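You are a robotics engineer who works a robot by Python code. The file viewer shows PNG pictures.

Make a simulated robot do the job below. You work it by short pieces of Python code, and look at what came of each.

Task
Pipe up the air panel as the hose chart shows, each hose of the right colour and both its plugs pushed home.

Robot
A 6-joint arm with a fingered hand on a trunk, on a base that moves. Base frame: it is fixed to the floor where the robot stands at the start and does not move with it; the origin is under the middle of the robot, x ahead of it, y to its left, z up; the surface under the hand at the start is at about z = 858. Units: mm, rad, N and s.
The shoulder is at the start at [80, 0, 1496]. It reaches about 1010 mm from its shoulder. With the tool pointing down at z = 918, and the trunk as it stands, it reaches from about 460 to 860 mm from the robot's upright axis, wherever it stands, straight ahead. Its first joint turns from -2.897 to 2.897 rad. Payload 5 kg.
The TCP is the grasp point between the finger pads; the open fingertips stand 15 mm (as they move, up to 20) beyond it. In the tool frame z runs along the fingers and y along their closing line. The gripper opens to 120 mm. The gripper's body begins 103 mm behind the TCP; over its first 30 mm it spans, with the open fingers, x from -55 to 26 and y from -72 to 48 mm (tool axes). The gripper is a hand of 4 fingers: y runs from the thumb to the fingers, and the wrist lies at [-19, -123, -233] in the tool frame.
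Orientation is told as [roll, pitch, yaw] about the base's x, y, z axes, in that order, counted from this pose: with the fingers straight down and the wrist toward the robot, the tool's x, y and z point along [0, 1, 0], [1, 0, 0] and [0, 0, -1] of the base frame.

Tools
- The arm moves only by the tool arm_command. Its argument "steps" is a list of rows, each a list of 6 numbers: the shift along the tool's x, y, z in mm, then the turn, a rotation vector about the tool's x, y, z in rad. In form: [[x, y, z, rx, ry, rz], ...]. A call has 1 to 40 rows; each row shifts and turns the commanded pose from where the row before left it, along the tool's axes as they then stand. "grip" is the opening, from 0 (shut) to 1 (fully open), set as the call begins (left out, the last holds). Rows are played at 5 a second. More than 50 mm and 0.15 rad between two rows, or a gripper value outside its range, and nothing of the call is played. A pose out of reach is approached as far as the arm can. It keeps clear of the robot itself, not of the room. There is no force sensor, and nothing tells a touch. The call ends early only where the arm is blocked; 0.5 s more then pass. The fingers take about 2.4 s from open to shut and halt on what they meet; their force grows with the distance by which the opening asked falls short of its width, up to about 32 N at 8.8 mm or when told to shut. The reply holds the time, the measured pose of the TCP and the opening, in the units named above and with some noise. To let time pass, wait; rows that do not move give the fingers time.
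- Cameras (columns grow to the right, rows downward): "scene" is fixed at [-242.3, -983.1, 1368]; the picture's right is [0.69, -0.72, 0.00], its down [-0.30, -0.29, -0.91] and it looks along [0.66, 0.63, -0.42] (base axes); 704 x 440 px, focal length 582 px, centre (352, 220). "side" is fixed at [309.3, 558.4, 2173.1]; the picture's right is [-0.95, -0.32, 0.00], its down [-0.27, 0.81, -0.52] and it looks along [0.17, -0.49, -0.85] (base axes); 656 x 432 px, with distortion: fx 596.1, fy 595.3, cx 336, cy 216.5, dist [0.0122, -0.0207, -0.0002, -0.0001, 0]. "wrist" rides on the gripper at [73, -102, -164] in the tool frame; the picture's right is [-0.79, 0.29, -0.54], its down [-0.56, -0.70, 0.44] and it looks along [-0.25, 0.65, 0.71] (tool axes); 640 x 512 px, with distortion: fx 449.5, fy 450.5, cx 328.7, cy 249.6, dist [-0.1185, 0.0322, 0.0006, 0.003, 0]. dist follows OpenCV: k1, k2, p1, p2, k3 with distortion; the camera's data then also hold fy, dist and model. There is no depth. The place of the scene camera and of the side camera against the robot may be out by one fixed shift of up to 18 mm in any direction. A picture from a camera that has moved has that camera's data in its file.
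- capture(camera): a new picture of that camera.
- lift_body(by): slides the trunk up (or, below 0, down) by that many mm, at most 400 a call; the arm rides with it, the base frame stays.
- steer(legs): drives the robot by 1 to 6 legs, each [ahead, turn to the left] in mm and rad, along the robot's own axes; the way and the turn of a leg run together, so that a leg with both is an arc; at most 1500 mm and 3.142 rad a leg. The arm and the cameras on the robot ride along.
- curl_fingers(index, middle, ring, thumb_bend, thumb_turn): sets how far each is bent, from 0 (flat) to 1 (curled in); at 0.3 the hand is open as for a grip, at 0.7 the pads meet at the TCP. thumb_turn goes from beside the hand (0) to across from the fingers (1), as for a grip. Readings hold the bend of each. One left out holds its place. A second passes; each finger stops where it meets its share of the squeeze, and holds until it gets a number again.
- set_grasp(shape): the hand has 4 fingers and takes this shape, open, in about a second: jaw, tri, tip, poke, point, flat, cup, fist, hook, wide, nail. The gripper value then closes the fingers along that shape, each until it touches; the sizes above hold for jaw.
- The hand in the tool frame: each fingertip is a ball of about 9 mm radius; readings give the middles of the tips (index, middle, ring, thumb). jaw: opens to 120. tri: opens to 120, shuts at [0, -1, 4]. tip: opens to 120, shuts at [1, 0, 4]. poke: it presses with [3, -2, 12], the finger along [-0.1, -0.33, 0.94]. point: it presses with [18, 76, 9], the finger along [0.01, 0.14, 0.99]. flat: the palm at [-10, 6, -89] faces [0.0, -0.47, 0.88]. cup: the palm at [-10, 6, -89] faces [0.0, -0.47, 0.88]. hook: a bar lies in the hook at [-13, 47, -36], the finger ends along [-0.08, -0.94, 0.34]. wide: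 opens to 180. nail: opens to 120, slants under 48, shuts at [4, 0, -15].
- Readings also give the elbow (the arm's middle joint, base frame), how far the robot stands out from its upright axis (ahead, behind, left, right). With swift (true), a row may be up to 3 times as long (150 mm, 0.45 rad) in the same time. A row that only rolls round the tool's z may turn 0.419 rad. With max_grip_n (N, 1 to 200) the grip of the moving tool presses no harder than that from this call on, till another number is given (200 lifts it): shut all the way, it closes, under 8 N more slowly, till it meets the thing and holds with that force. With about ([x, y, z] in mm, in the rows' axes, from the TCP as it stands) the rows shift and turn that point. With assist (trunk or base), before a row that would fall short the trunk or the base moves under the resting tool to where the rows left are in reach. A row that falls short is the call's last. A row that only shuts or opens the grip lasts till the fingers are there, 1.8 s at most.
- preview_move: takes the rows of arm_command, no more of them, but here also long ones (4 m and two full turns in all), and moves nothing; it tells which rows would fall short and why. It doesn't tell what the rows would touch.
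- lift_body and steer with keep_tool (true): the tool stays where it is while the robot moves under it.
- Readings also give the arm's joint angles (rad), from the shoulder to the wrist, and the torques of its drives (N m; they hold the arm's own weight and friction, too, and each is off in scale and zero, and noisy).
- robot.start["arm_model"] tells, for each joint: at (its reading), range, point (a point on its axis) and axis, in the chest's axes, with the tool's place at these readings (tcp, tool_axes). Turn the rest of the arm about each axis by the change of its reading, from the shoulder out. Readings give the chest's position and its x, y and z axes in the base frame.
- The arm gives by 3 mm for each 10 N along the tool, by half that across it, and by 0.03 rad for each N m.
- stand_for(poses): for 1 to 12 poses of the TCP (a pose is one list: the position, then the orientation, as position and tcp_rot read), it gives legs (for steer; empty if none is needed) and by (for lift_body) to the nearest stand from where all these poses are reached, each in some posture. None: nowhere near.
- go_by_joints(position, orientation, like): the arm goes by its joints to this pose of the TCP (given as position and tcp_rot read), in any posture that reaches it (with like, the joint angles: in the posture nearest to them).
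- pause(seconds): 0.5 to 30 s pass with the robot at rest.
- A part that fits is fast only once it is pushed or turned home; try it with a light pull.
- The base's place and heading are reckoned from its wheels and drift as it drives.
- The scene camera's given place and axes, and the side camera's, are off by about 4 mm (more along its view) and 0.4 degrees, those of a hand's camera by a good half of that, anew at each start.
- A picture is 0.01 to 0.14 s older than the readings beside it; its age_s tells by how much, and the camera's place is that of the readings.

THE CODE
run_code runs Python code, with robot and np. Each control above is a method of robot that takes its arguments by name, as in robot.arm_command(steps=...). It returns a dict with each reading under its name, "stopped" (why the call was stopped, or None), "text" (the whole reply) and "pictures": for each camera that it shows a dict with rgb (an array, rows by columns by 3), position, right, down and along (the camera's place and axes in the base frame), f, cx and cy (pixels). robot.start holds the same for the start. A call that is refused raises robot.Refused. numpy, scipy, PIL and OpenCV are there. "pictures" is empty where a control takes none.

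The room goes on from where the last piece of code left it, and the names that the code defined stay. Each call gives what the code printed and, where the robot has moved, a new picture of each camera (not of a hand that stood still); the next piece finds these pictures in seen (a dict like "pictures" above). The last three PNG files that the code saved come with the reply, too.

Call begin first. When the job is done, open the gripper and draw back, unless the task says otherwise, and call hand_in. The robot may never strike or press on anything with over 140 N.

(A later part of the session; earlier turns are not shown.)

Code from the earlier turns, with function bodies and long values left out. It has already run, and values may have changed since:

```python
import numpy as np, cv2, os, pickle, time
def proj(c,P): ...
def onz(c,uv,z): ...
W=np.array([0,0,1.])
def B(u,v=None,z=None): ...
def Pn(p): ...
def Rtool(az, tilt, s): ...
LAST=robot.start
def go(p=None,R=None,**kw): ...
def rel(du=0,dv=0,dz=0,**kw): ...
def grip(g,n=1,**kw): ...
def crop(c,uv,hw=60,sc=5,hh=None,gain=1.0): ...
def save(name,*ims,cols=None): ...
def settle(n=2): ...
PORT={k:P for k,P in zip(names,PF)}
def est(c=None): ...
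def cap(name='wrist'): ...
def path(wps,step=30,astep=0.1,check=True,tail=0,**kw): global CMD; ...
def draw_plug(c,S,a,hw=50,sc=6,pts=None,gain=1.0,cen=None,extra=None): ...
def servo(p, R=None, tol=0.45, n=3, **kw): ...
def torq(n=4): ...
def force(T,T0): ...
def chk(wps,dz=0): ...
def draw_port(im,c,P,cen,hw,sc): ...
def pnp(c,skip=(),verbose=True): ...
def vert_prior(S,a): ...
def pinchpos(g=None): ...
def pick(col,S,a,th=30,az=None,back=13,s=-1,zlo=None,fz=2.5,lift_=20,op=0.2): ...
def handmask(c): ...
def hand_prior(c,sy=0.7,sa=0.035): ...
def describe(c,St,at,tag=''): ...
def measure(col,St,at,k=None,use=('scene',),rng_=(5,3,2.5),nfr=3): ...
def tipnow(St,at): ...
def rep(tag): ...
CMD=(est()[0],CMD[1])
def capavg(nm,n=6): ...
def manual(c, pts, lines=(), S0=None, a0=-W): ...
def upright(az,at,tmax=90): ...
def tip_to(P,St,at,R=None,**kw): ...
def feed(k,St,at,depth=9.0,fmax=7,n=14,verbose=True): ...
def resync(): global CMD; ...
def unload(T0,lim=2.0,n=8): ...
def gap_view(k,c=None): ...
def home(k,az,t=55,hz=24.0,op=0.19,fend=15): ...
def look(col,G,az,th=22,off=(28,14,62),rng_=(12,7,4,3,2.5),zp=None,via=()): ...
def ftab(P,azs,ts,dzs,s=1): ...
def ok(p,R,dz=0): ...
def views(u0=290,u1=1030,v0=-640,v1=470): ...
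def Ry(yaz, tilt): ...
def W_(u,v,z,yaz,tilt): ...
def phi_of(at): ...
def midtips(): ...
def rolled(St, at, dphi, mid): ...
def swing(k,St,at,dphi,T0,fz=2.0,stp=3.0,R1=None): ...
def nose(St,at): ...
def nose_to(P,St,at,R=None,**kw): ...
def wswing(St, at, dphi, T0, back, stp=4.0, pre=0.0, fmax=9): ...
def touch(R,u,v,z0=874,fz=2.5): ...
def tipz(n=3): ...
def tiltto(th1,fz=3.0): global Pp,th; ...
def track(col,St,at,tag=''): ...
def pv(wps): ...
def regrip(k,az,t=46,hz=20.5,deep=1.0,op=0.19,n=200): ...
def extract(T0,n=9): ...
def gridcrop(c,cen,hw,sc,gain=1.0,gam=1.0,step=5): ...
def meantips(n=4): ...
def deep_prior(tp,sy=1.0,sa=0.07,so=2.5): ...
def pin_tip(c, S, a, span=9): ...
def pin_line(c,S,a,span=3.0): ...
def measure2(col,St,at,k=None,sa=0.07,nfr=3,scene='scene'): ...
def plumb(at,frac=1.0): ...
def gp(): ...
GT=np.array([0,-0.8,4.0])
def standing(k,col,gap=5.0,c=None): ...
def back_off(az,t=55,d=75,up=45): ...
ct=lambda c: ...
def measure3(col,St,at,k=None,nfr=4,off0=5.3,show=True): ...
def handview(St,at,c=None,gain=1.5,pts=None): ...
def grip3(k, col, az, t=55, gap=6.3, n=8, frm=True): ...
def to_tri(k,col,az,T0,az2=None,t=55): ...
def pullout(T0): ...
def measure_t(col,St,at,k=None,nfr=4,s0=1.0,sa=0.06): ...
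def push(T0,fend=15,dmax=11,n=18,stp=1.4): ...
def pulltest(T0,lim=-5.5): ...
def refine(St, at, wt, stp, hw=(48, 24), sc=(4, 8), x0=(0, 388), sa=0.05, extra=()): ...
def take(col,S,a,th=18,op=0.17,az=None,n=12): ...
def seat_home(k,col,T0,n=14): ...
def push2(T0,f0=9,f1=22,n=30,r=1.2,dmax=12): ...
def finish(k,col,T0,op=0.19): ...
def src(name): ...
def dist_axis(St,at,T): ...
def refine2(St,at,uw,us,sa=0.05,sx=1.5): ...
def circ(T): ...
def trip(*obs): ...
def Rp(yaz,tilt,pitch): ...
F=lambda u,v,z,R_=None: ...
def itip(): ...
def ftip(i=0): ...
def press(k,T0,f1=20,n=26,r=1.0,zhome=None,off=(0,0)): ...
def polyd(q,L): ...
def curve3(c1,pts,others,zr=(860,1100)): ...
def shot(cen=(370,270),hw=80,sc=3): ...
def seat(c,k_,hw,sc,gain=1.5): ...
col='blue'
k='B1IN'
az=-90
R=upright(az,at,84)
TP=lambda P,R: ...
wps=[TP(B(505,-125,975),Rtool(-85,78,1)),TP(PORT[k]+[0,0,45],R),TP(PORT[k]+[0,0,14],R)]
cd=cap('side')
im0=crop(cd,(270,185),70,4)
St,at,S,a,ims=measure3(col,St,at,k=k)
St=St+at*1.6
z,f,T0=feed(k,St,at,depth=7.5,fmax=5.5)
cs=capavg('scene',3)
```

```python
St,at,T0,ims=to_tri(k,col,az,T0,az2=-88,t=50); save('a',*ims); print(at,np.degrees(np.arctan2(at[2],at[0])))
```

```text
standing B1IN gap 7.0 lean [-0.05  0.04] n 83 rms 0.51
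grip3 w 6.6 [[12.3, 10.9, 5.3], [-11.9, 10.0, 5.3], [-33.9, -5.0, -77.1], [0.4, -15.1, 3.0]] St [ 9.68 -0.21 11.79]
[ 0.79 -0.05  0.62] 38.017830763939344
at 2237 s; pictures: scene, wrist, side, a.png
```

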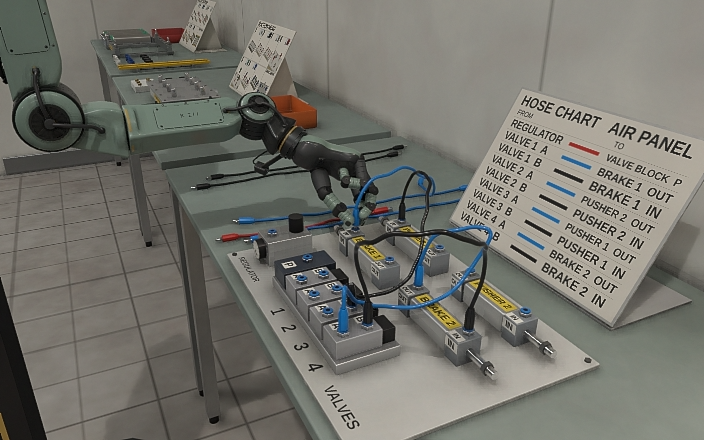

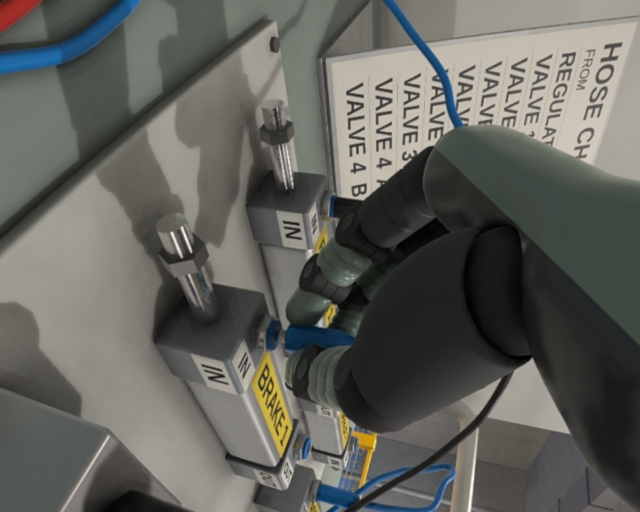

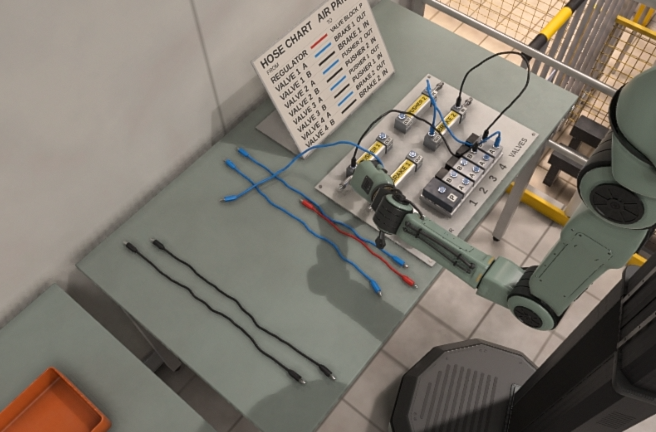

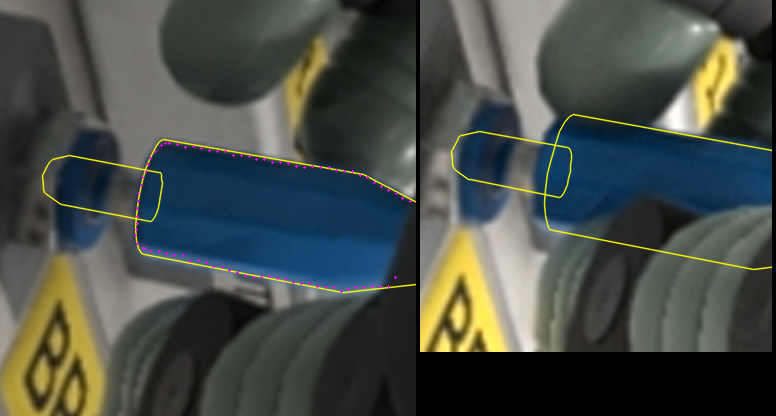

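```python
k2='P1OUT'; R1=Rtool(-88,48,1); R2=Rtool(-88,40,1)
wps=[TP(B(551,-125,975),R1),TP(B(585,-150,1062),R1),TP(B(715,-235,1062),R2),TP(B(715,-266,960),R2),TP(PORT[k2]+[0,0,24],R2)]
assert chk(wps)
pullout(T0); ims=[handview(St,at)]
for w in wps[:3]:
    path([w],step=30,astep=0.1); ims.append(handview(St,at)); print(LAST['gripper_width'],LAST['fingertips'])
save('a',*ims)
```

```text
sim err 0.0 margin 0.58 jump 0.09 [ 0.7   0.24  1.42 -0.35 -0.81 -0.5 ]
out 1.6:-3.6 3.9:-2.9 5.5:0.4 6.9:-0.1 9.1:0.5 11.3:1.1
6.8 [[12.3, 11.5, 4.5], [-11.4, 9.1, 4.2], [-33.9, -5.0, -77.1], [-0.3, -15.0, 3.3]]
1.8 [[11.9, 10.8, 5.2], [-10.9, 9.6, 4.6], [-33.9, -5.0, -77.1], [-0.3, -14.9, 4.6]]
0.0 [[12.5, 10.2, 5.7], [-11.7, 5.2, 4.2], [-33.9, -5.0, -77.1], [-2.0, -12.7, 3.0]]
at 2251 s; pictures: scene, wrist, side, a.png
```

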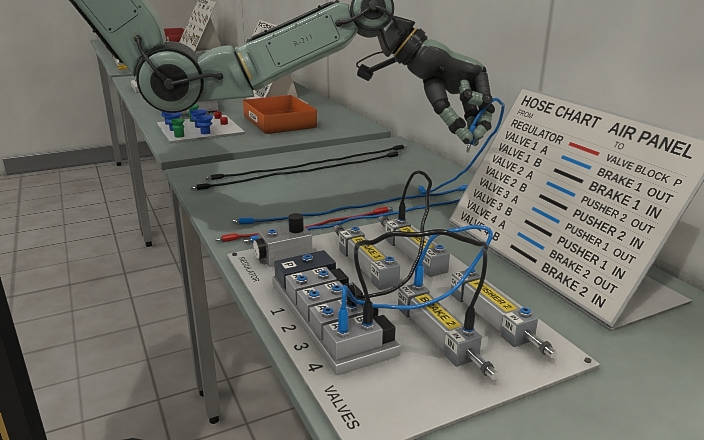

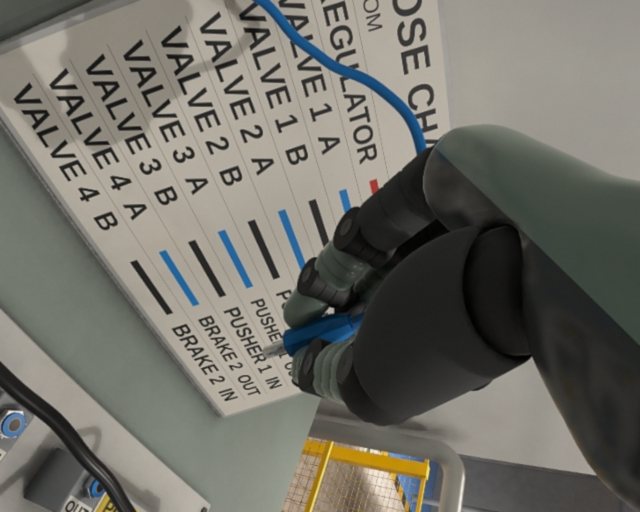

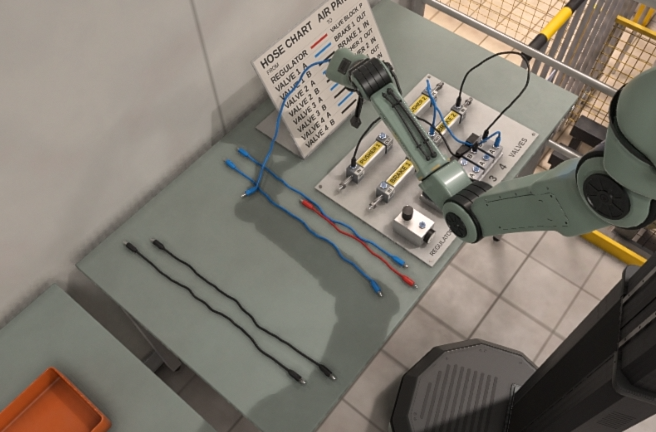

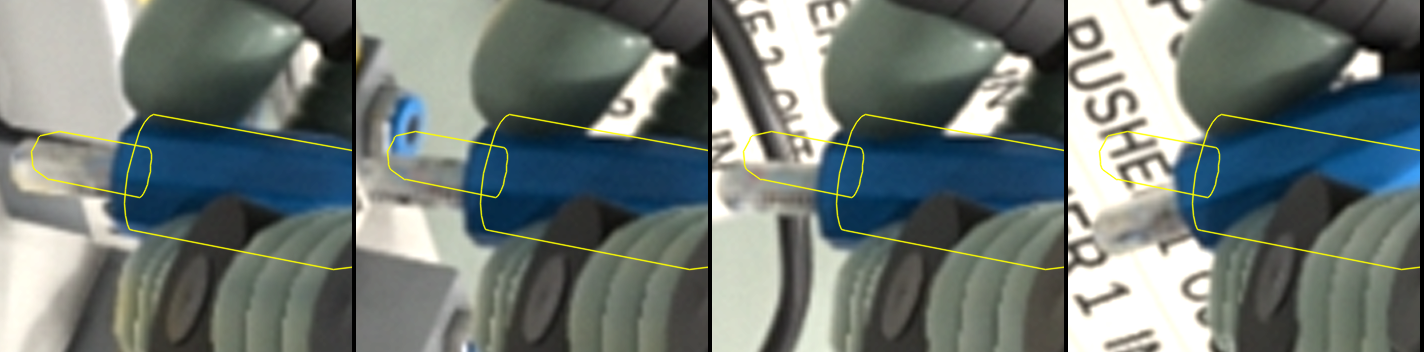

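```python
cw=cap(); cs=capavg('scene',5); p,R=est(); cen=proj(cs,p)[0]; print(cen)
save('a',gridcrop(cw,(305,338),55,7,gain=1.3,gam=0.85,step=10),gridcrop(cs,(cen[0],cen[1]-3),26,15,gain=1.4,step=5))
```

```text
[470.49 135.2 ]
at 2251 s; pictures: a.png
```

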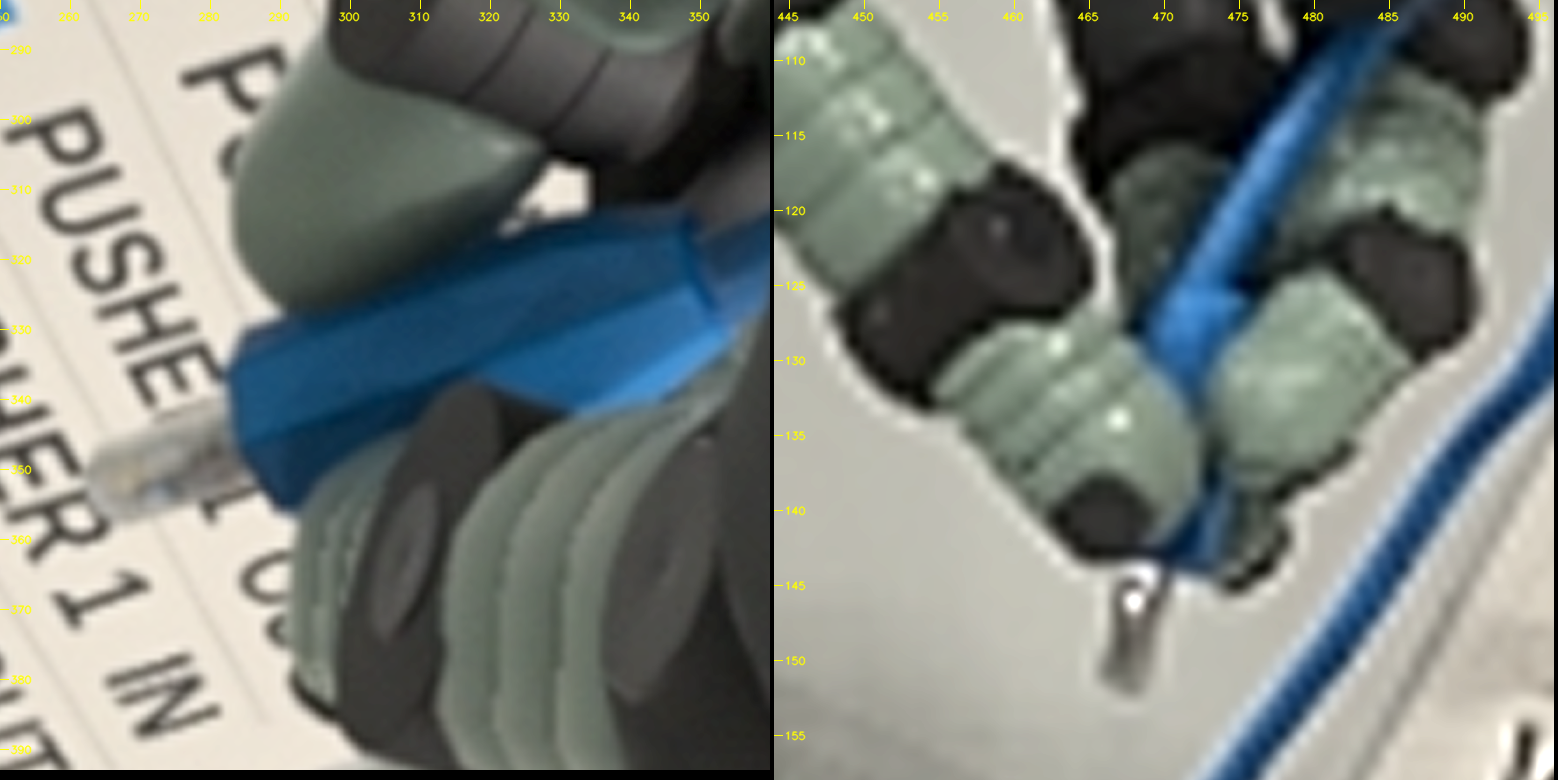

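```python
St,at,S,a=manual(cw,[(cw,15.5,(262.8,352.3)),(cw,-32,(353,320.5)),(cs,15.2,(467.2,152)),(cs,-32,(473,125))],[(cw,(310,336.5))],S0=p)
print(Pn(a),dist_axis(St,at,np.array(LAST['fingertips'])[[0,1,3]]))
save('a',draw_plug(cw,S,a,55,6,cen=(305,338),gain=1.3),draw_plug(cs,S,a,26,12,gain=1.4))
```

```text
res [ 0.2  0.2  0.3  0.2 -0.4  0.7 -0.3  0.5  0.5]
manual S [ 8.88 -2.89 11.93] phi 63.1 yaw -19.8 grip 8.7 off [-0.12  0.41  0.22] w 0.0
[-0.33 -0.22 -0.92] (array([12.5, 15. , 14.7]), array([ -8.1, -18. ,  -8.8]))
at 2251 s; pictures: a.png
```

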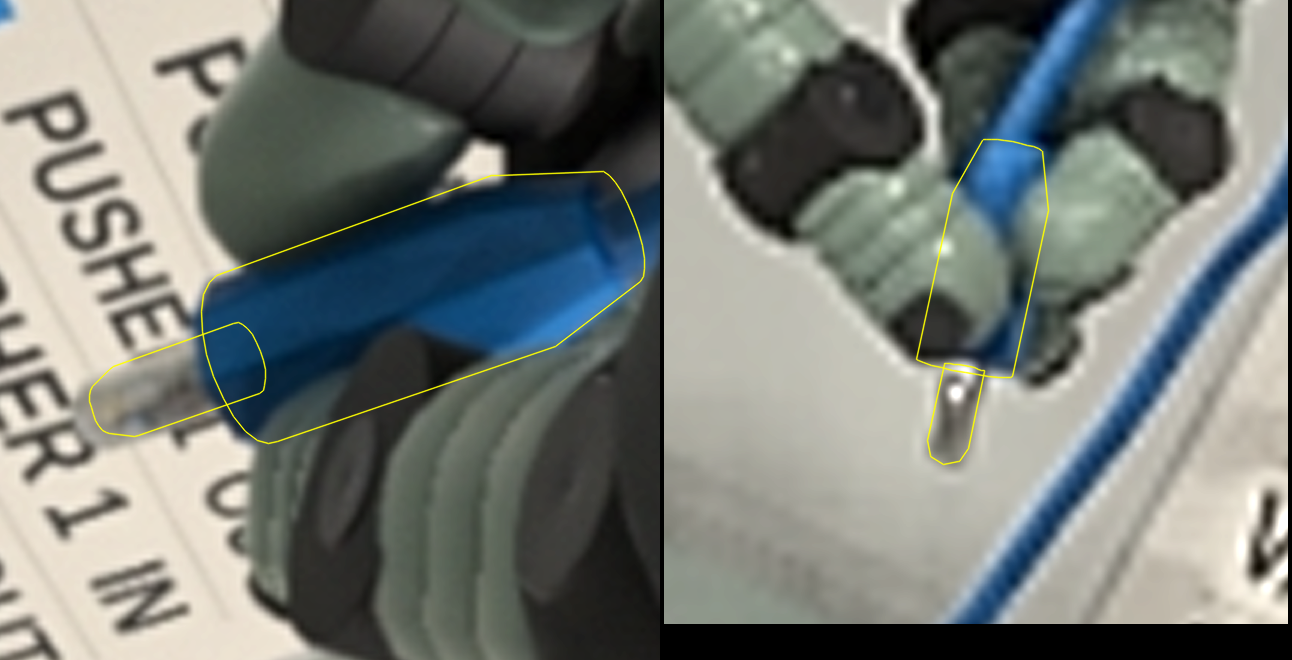

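```python
k='P1OUT'; Rpl=plumb(at); Rm=CMD[1]
wps=[TP(B(712,-272,950),Rm),TP(B(685,-268,935),Rpl),TP(PORT[k]+[0,0,14],Rpl)]
assert chk(wps); ims=[]
for w in wps:
    path([w],step=20,astep=0.1); ims.append(handview(St,at)); print(LAST['gripper_width'],LAST['fingertips'])
settle(1); cw=cap(); cs=capavg('scene',5); p,R=est(); cen=proj(cs,p)[0]; print(cen)
save('a',*ims); save('b',gridcrop(cw,(305,338),55,7,gain=1.3,gam=0.85,step=10),gridcrop(cs,(cen[0],cen[1]+3),26,15,gain=1.4,step=5))
```

```text
sim err 0.0 margin 0.96 jump 0.12 [ 0.84  0.14  1.45  0.12 -0.51 -0.64]
0.0 [[12.5, 10.2, 5.7], [-11.0, 5.3, 3.8], [-33.9, -5.0, -77.1], [-2.1, -12.5, 2.8]]
0.0 [[12.5, 10.2, 5.7], [-11.2, 4.0, 3.5], [-33.9, -5.0, -77.1], [-1.9, -12.5, 3.4]]
0.0 [[12.5, 10.2, 5.7], [-11.2, 4.0, 3.5], [-33.9, -5.0, -77.1], [-1.9, -12.5, 3.4]]
[441.17 225.7 ]
at 2260 s; pictures: scene, wrist, side, a.png, b.png
```

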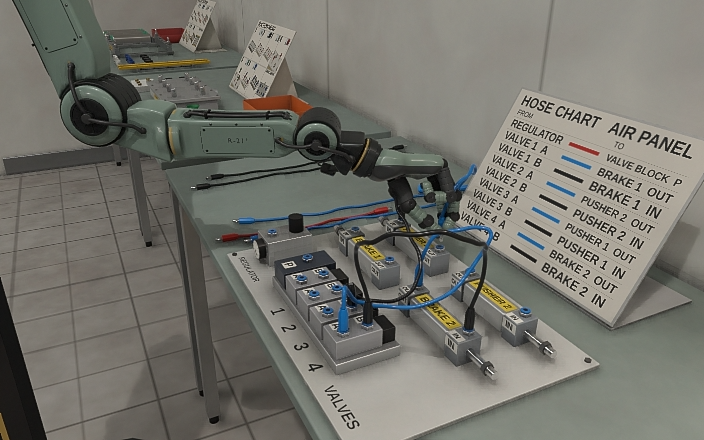

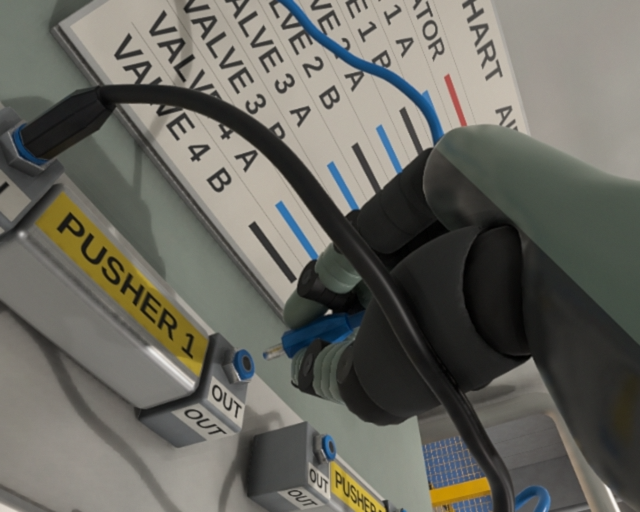

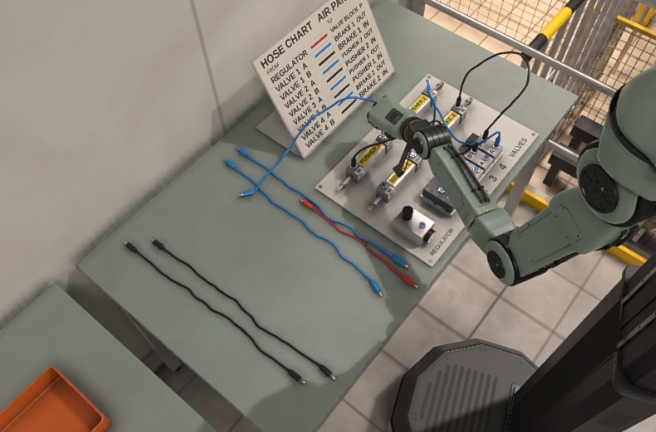

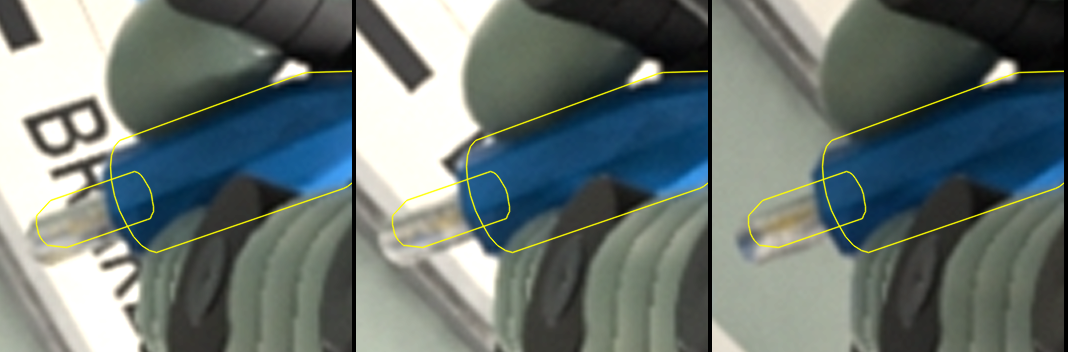

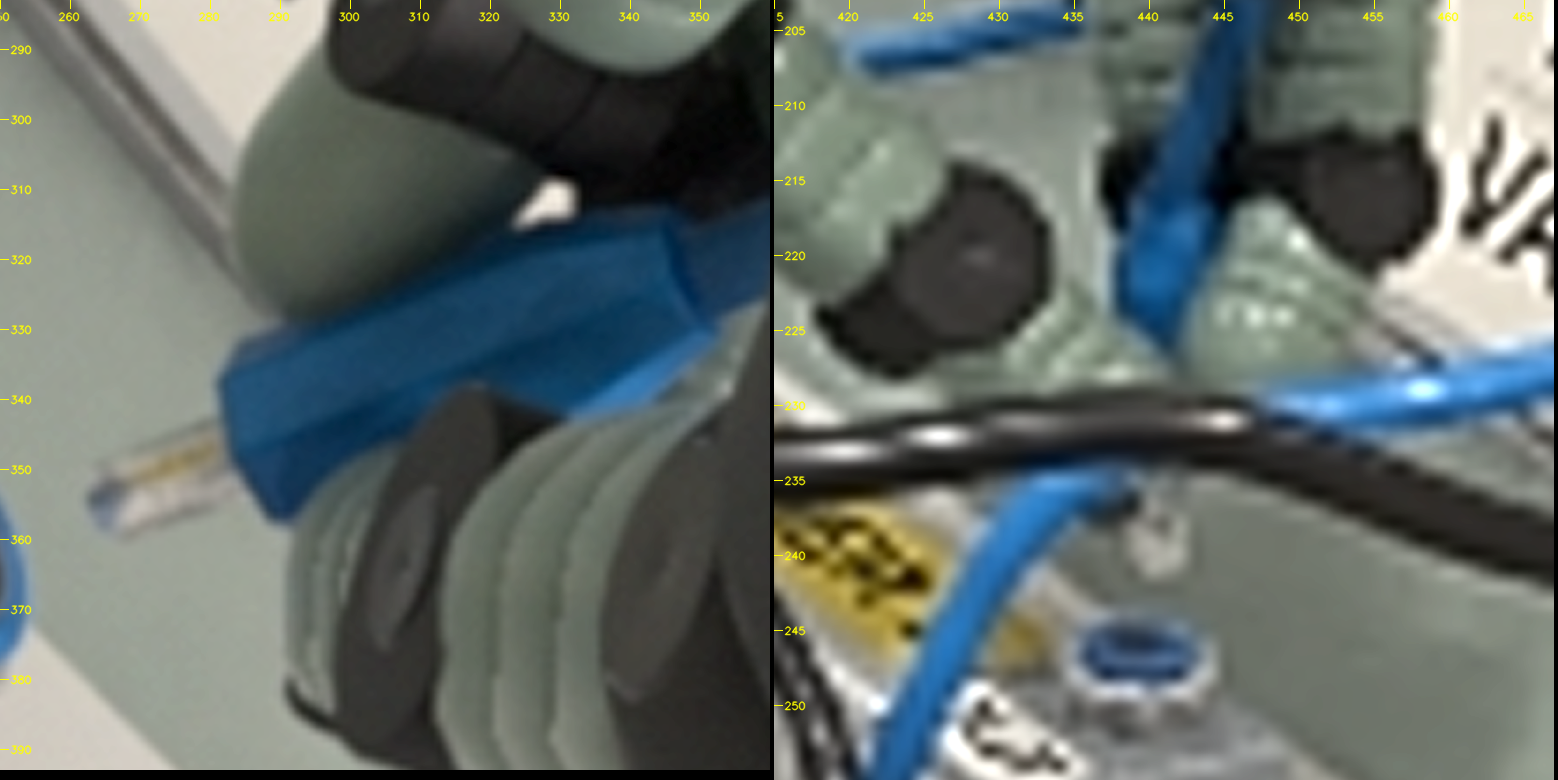

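```python
cwp=pnp(cw,verbose=True)
St,at,S,a=manual(cwp,[(cwp,15.2,(262.7,355.5)),(cwp,-32,(351,322)),(cs,15.2,(440.6,241.4)),(cs,-32,(441.8,216.3))],[(cwp,(310,338))],S0=p)
St=St+at*0.5
print(Pn(a),Pn(S+a*14-PORT[k]),dist_axis(St,at,np.array(LAST['fingertips'])[[0,1,3]]))
tip_to(PORT[k]+[0,0,5],St,at,plumb(at),step=4,tail=2,check=False); print(Pn(tipnow(St,at)-PORT[k]))
def view2(k,hw=(45,20),sc=(7,16),gain=1.4):
    c=pnp(cap(),verbose=False); cs=capavg('scene',4); p,R=c['est']; S,a=p+R@St,R@at
    c1=np.round(proj(c,S+a*8)[0]); c2=np.round(proj(cs,S+a*4)[0])
    i1=draw_plug(c,S,a,hw[0],sc[0],cen=c1,gain=gain); draw_port(i1,c,PORT[k],c1,hw[0],sc[0])
    i2=draw_plug(cs,S,a,hw[1],sc[1],cen=c2,gain=gain); draw_port(i2,cs,PORT[k],c2,hw[1],sc[1])
    print('tip-port',Pn(S+a*14-PORT[k]),'axis',Pn(a))
    return [i1,i2,gridcrop(cs,c2,hw[1],sc[1],gain=gain,step=5)]
save('a',*view2(k))
```

```text
pnp ['P1OUT'] shift [-0.1   0.17 -0.33] res 0.02
res [ 0.2  0.  -0.   0.1 -0.4  0.2  0.   0.2  0.3]
manual S [ 8.49 -3.76 13.14] phi 64.8 yaw -20.1 grip 9.7 off [-0.74 -0.17  0.28] w 0.0
[-0.01 -0.03 -1.  ] [ 1.24 -0.15 10.61] (array([13.3, 13.8, 13.8]), array([-10. , -19.2,  -9.9]))
[-0.26  0.08  5.4 ]
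tip-port [-0.22  0.16  4.98] axis [ 0.  0. -1.]
at 2261 s; pictures: scene, wrist, side, a.png
```

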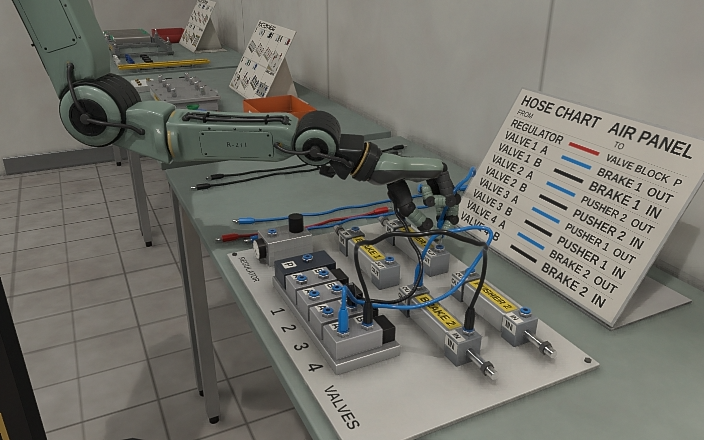

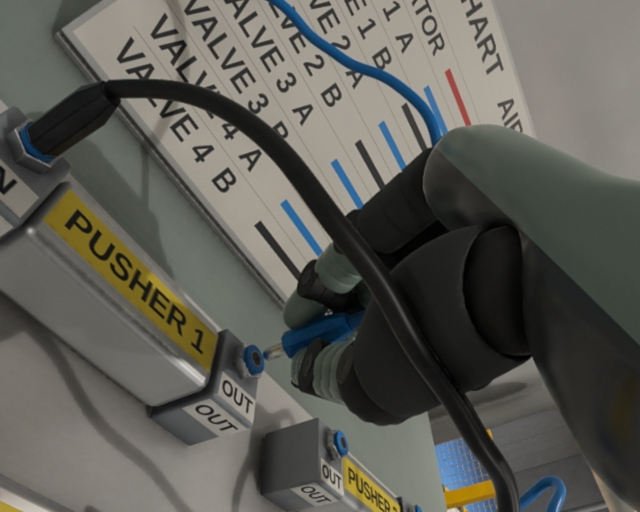

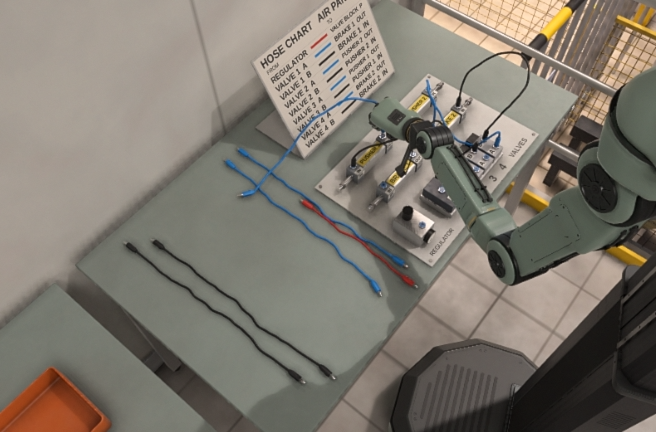

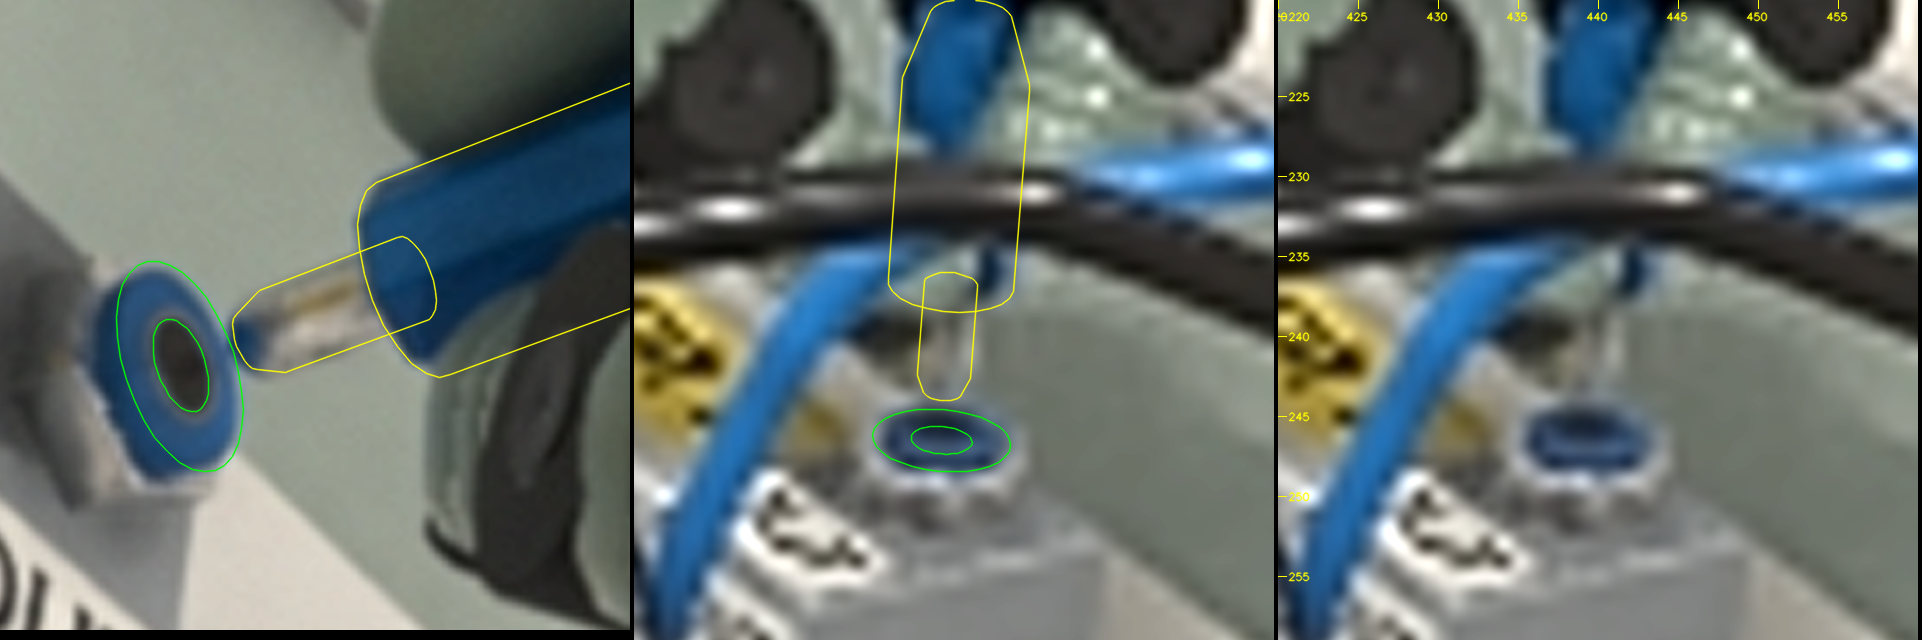

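```python
z,f,T0=feed(k,St,at,depth=7.5,fmax=6); print(LAST['fingertips']); save('a',*view2(k))
```

```text
feed z:F 4.0:0.1 2.0:1.2 0.7:0.3 -0.5:0.0 -1.4:-0.1 -2.6:1.5 -4.1:2.9 -5.7:2.6 -5.8:6.1 last F [-2.31  0.85  6.13] xy [-0.03 -0.15]
[[12.9, 10.5, 6.2], [-11.9, 4.0, 4.0], [-33.9, -5.0, -77.1], [-1.9, -11.9, 4.6]]
tip-port [-0.19  0.   -5.83] axis [ 0.01  0.   -1.  ]
at 2273 s; pictures: scene, wrist, side, a.png
```

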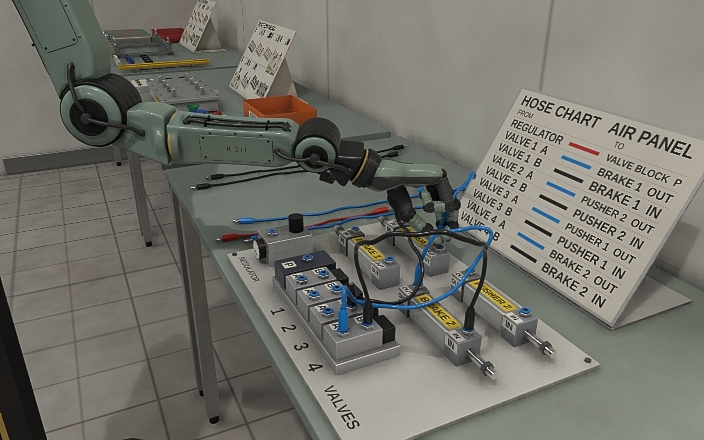

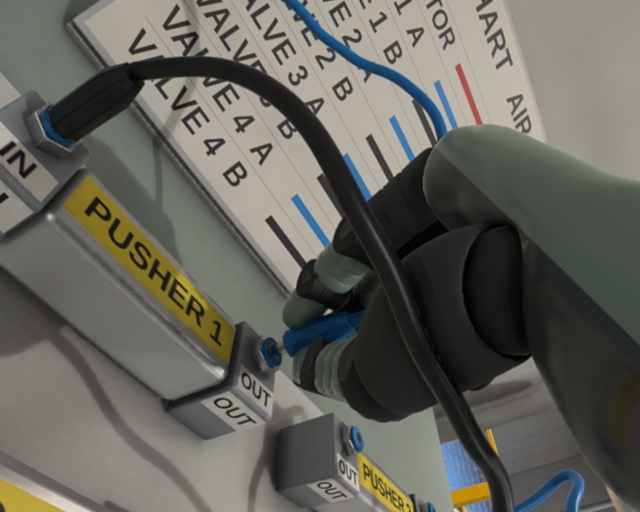

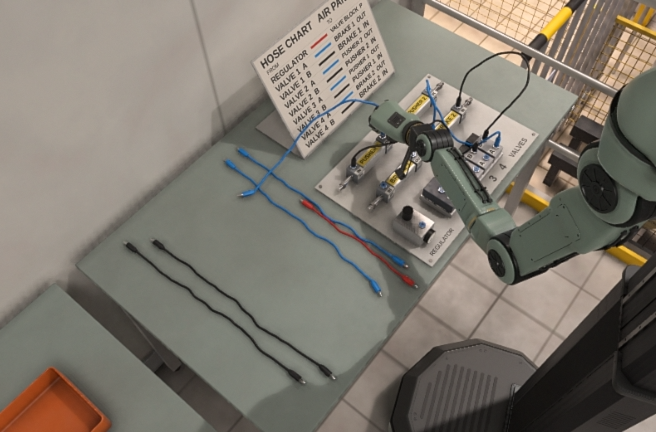

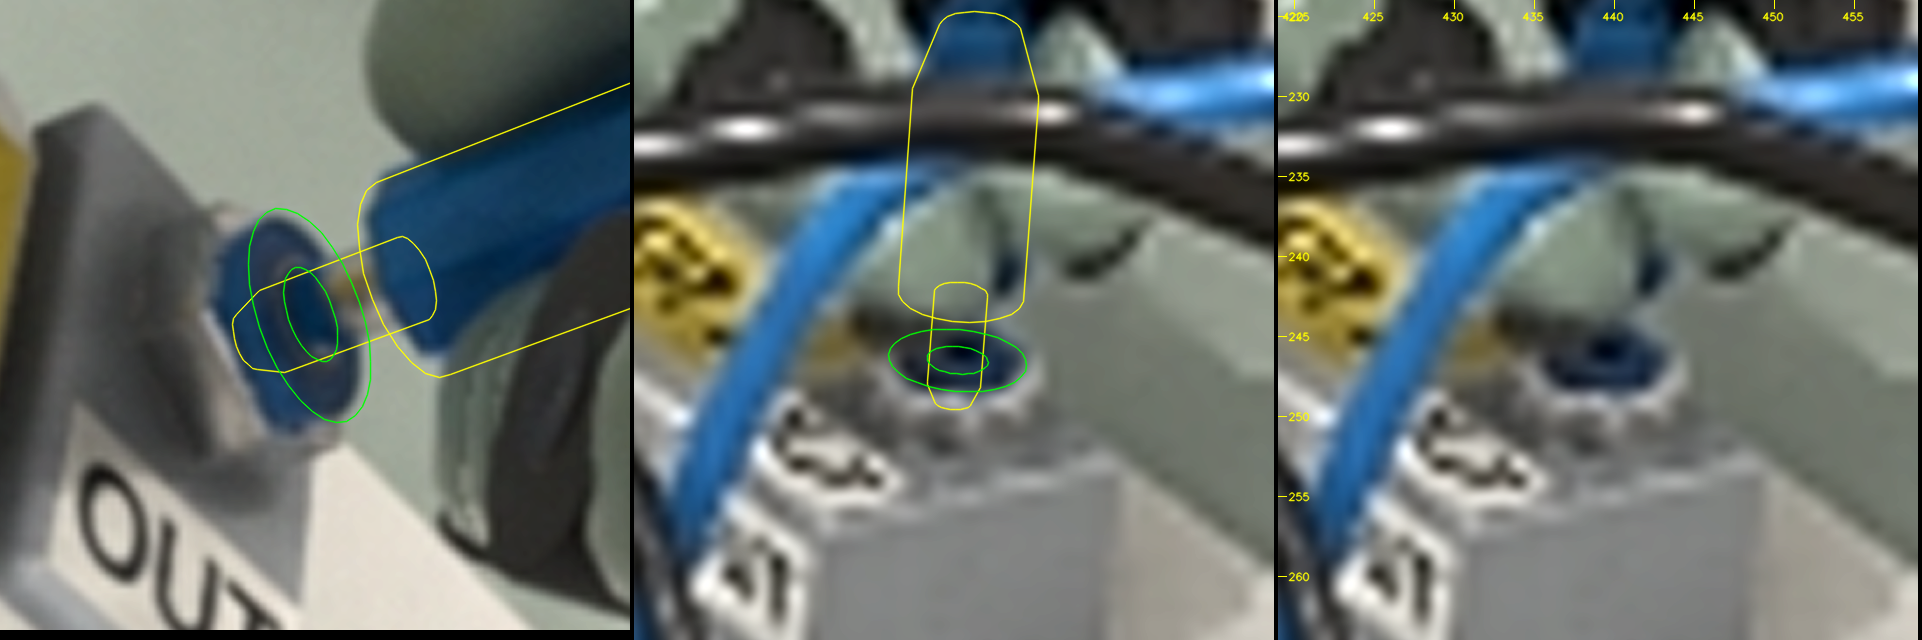

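```python
p0=CMD[0].copy(); log=[]
for i in range(6):
    an=i*2*np.pi/5; go(p0+B(1.0*np.cos(an)-0.5,1.0*np.sin(an),-0.35*i),check=False); f=force(torq(2),T0); log.append('%.1f:%.1f'%((tipnow(St,at)-PORT[k])[2],f[2]))
    if f[2]>8: break
print(log); go(p0+B(0,0,1.5),check=False); im0=gap_view(k)
grip(0.18,max_grip_n=200); settle(1); resync()
R=Rtool(-90,42,1); P=PORT[k]+[0,0,6.5+13.5]; wps=[(P+[0,0,2]-R@GT,R)]
assert chk(wps); path(wps,step=5,astep=0.06,tail=1)
S,a,im=standing(k,col,6.5); save('a',im0,im)
```

```text
['-7.0:3.6', '-7.2:0.9', '-6.7:3.2', '-7.3:2.4', '-7.9:3.1', '-8.1:4.7']
sim err 0.0 margin 1.18 jump 0.21 [ 0.67  0.25  1.32 -0.5  -0.73 -0.35]
standing P1OUT gap 6.2 lean [-0.12 -0.05] n 84 rms 0.55
at 2284 s; pictures: scene, wrist, side, a.png
```

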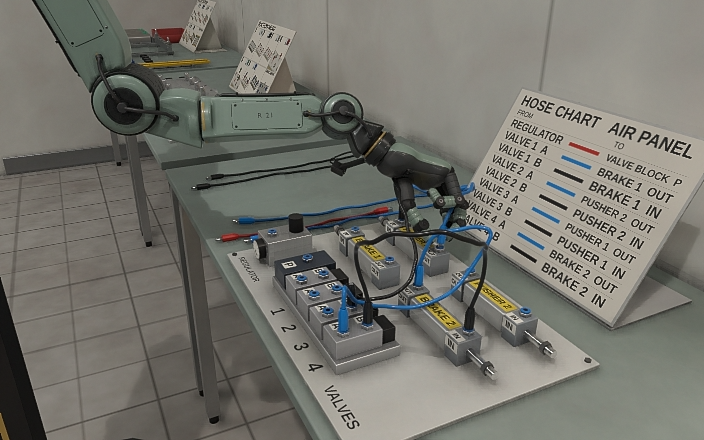

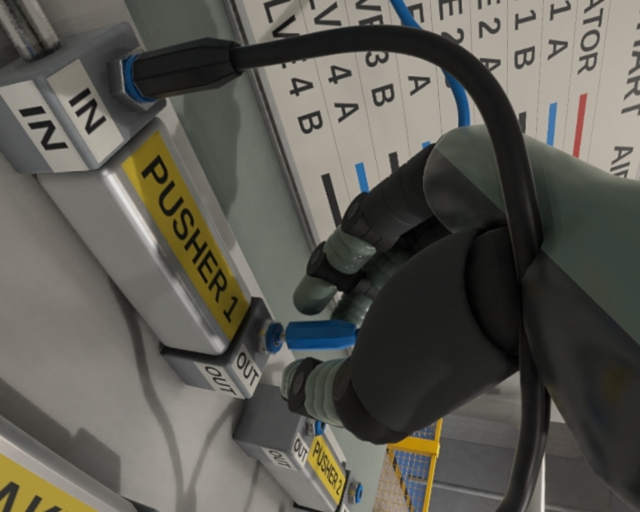

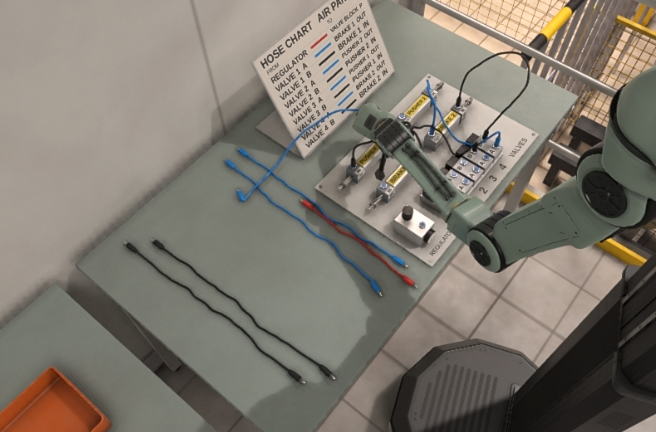

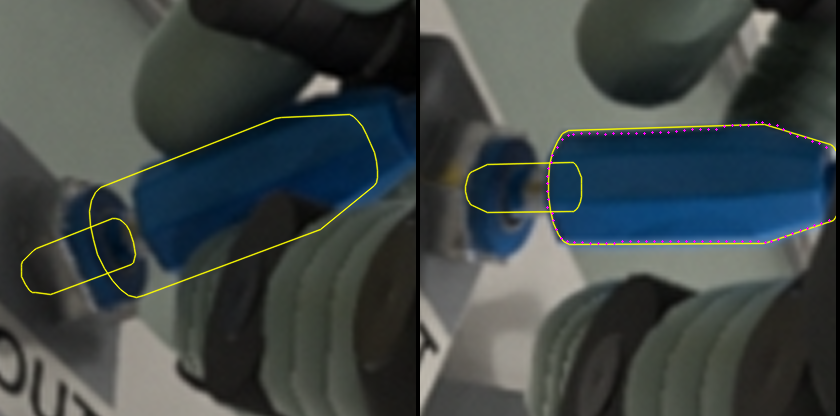

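```python
open('lib43.py','w').write('''
def finish2(k,col,T0,op=0.19):
    f=pulltest(T0)
    if f[2]<-4:
        for i in range(10):
            rel(dz=-2.0,check=False); f2=force(torq(2),T0)
            if f2[2]>10: break
        print('pressed again',f2[2])
    unload(T0); grip(op,max_grip_n=200); settle(1); resync()
    cs=capavg('scene',4); c=pnp(cap(),skip=(k,),verbose=False)
    return [seat(c,k,26,8,gain=1.6 if col=='black' else 1.2),seat(cs,k,13,16)]
''')
exec(open('lib43.py').read())
P=PORT[k]+B(1.0,0.4,6.2+13.5); print(servo(P-R@GT,R,step=3,check=False))
T0=torq(4); grip(0,max_grip_n=14); settle(2); print(LAST['gripper_width'],LAST['fingertips'])
rel(-1.0,-0.4,0,check=False)
ck=push2(T0); print(ck,LAST['fingertips']); im=gap_view(k)
unload(T0); ims=finish2(k,col,T0); save('a',im,*ims)
```

```text
[ 0.53  0.83 -0.21]
1.0 [[11.4, 10.8, 5.3], [-12.2, 9.6, 4.3], [-32.9, -4.7, -75.6], [-1.1, -12.9, 3.4]]
push travel:F 0.1:1.8 1.2:6.6 1.2:7.1 0.7:6.8 1.1:8.1 1.1:9.2 2.3:9.7 2.7:10.3 2.2:10.5 3.1:11.9 3.6:12.5 3.4:14.2 4.3:14.0 4.3:14.7 5.6:15.9 4.9:16.4 5.2:15.2 5.3:16.5 7.2:18.2 8.5:17.4 F [-4.02  1.36 17.4 ]
False [[11.0, 5.6, 3.8], [-11.5, 9.2, 3.7], [-33.1, -5.5, -77.5], [-7.6, -13.0, 3.5]]
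pull F -6.0 rise 1.2
pressed again 12.635553398610822
at 2335 s; pictures: scene, wrist, side, a.png
```

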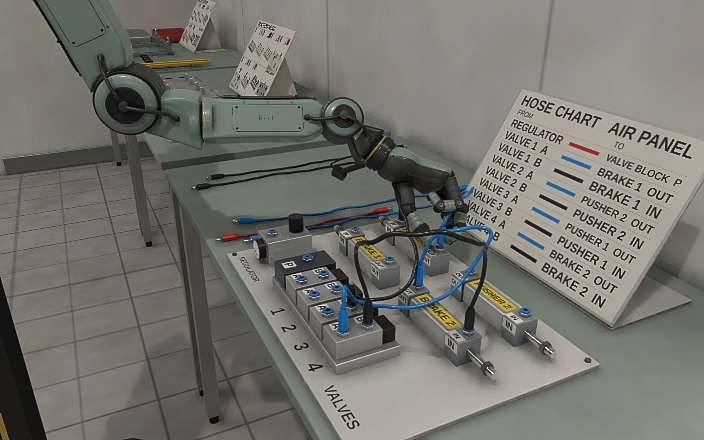

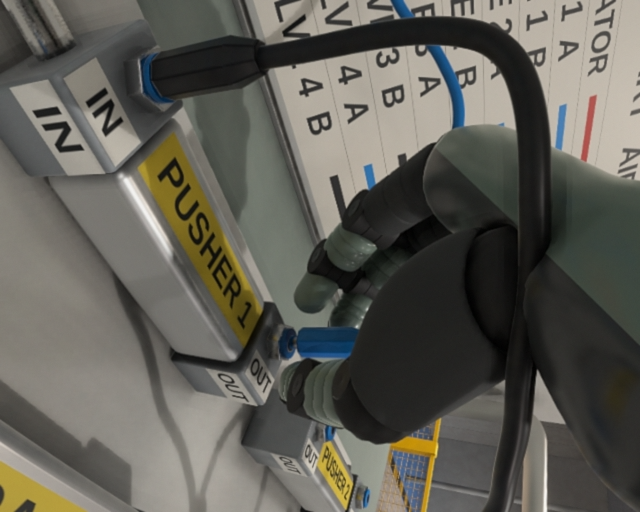

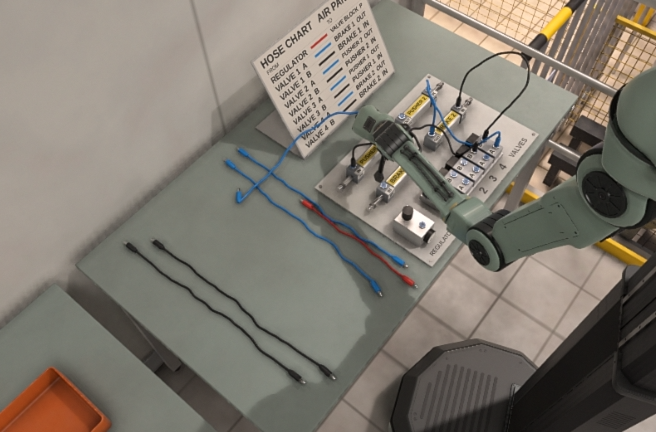

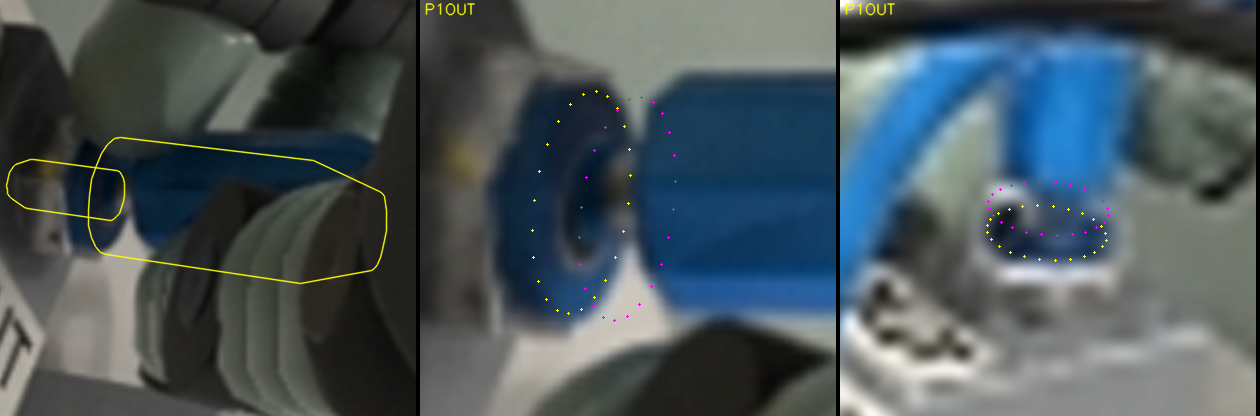

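```python
open('lib44.py','w').write('''
def push3(T0,f0=8,f1=20,n=30,r=1.0,dmax=12.5,gap=6.6,g=0.3,bias=(0,0)):
    p0=CMD[0].copy(); z0=est()[0][2]; zc=0; xy=np.zeros(2); log=[]; f=force(torq(2),T0); fp=0; zp=z0; click=None; fl=np.zeros(2)
    for i in range(n):
        ft=min(f1,f0+max(0,i-3)*0.75) if click is None else max(14,min(f1,fclick+1))
        zc-=np.clip((ft-f[2])*0.4,-1.0,2.0); rr=r*(i>=3 and click is None); an=i*2*np.pi/6
        xy+=np.clip((f[:2]-bias)*g,-0.7,0.7); xy=np.clip(xy,-6,6)
        go(p0+B(xy[0]+rr*np.cos(an),xy[1]+rr*np.sin(an),zc),check=False); f=force(torq(2),T0); z=est()[0][2]; log.append('%.1f:%.1f(%.0f,%.0f)'%(z0-z,f[2],f[0],f[1]))
        if click is None and i>2 and zp-z>2.2 and f[2]<fp+0.3 and fp>7: click=i; fclick=fp; log.append('CLICK')
        fp,zp=f[2],z
        if click is not None and i>=click+2 and f[2]>13.5: break
        if z0-z>dmax or f[2]>f1+5 or (z0-z>gap+2.2 and f[2]>15.5): break
    print('push travel:F',' '.join(log),'xy',xy.round(1)); return click is not None
''')
exec(open('lib44.py').read())
R=Rtool(-90,46,1); P=PORT[k]+B(-1.0,0,6.8+13.5); print(servo(P-R@GT,R,step=3,check=False))
S,a,im0=standing(k,col,6.8)
T0=torq(4); grip(0,max_grip_n=12); settle(2); print(LAST['gripper_width'],LAST['fingertips'],force(torq(3),T0)); im1=gap_view(k)
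ck=push3(T0); print(ck,LAST['fingertips']); im=gap_view(k)
unload(T0); save('a',im0,im1,im)
```

```text
[-1.29 -0.6  -0.51]
standing P1OUT gap 5.2 lean [-0.1  -0.02] n 86 rms 0.43
8.2 [[11.7, 12.8, 5.2], [-12.3, 10.2, 4.2], [-33.0, -6.4, -74.7], [0.8, -12.3, 3.4]] [ 1.05 -0.66 -0.87]
push travel:F 0.1:2.8(1,-0) 0.3:3.3(-0,-1) 1.3:8.8(-2,2) 1.1:7.9(-0,1) 1.0:7.3(-0,2) 1.2:8.6(-2,2) 2.2:8.4(0,-1) 2.0:8.6(0,-1) 2.7:10.1(1,-1) 3.7:10.0(1,-1) 3.9:12.1(-1,3) 5.2:14.1(-2,3) 6.2:12.2(-1,-1) 6.8:12.7(0,-3) 8.2:14.8(0,-1) 8.2:12.9(1,1) 10.5:15.2(-1,3) 11.1:17.0(-1,2) xy [-1.1  1.7]
False [[10.9, 10.1, 3.1], [-12.3, 10.2, 4.2], [-32.8, -5.2, -76.0], [-4.4, -12.8, 3.8]]
at 2369 s; pictures: scene, wrist, side, a.png
```

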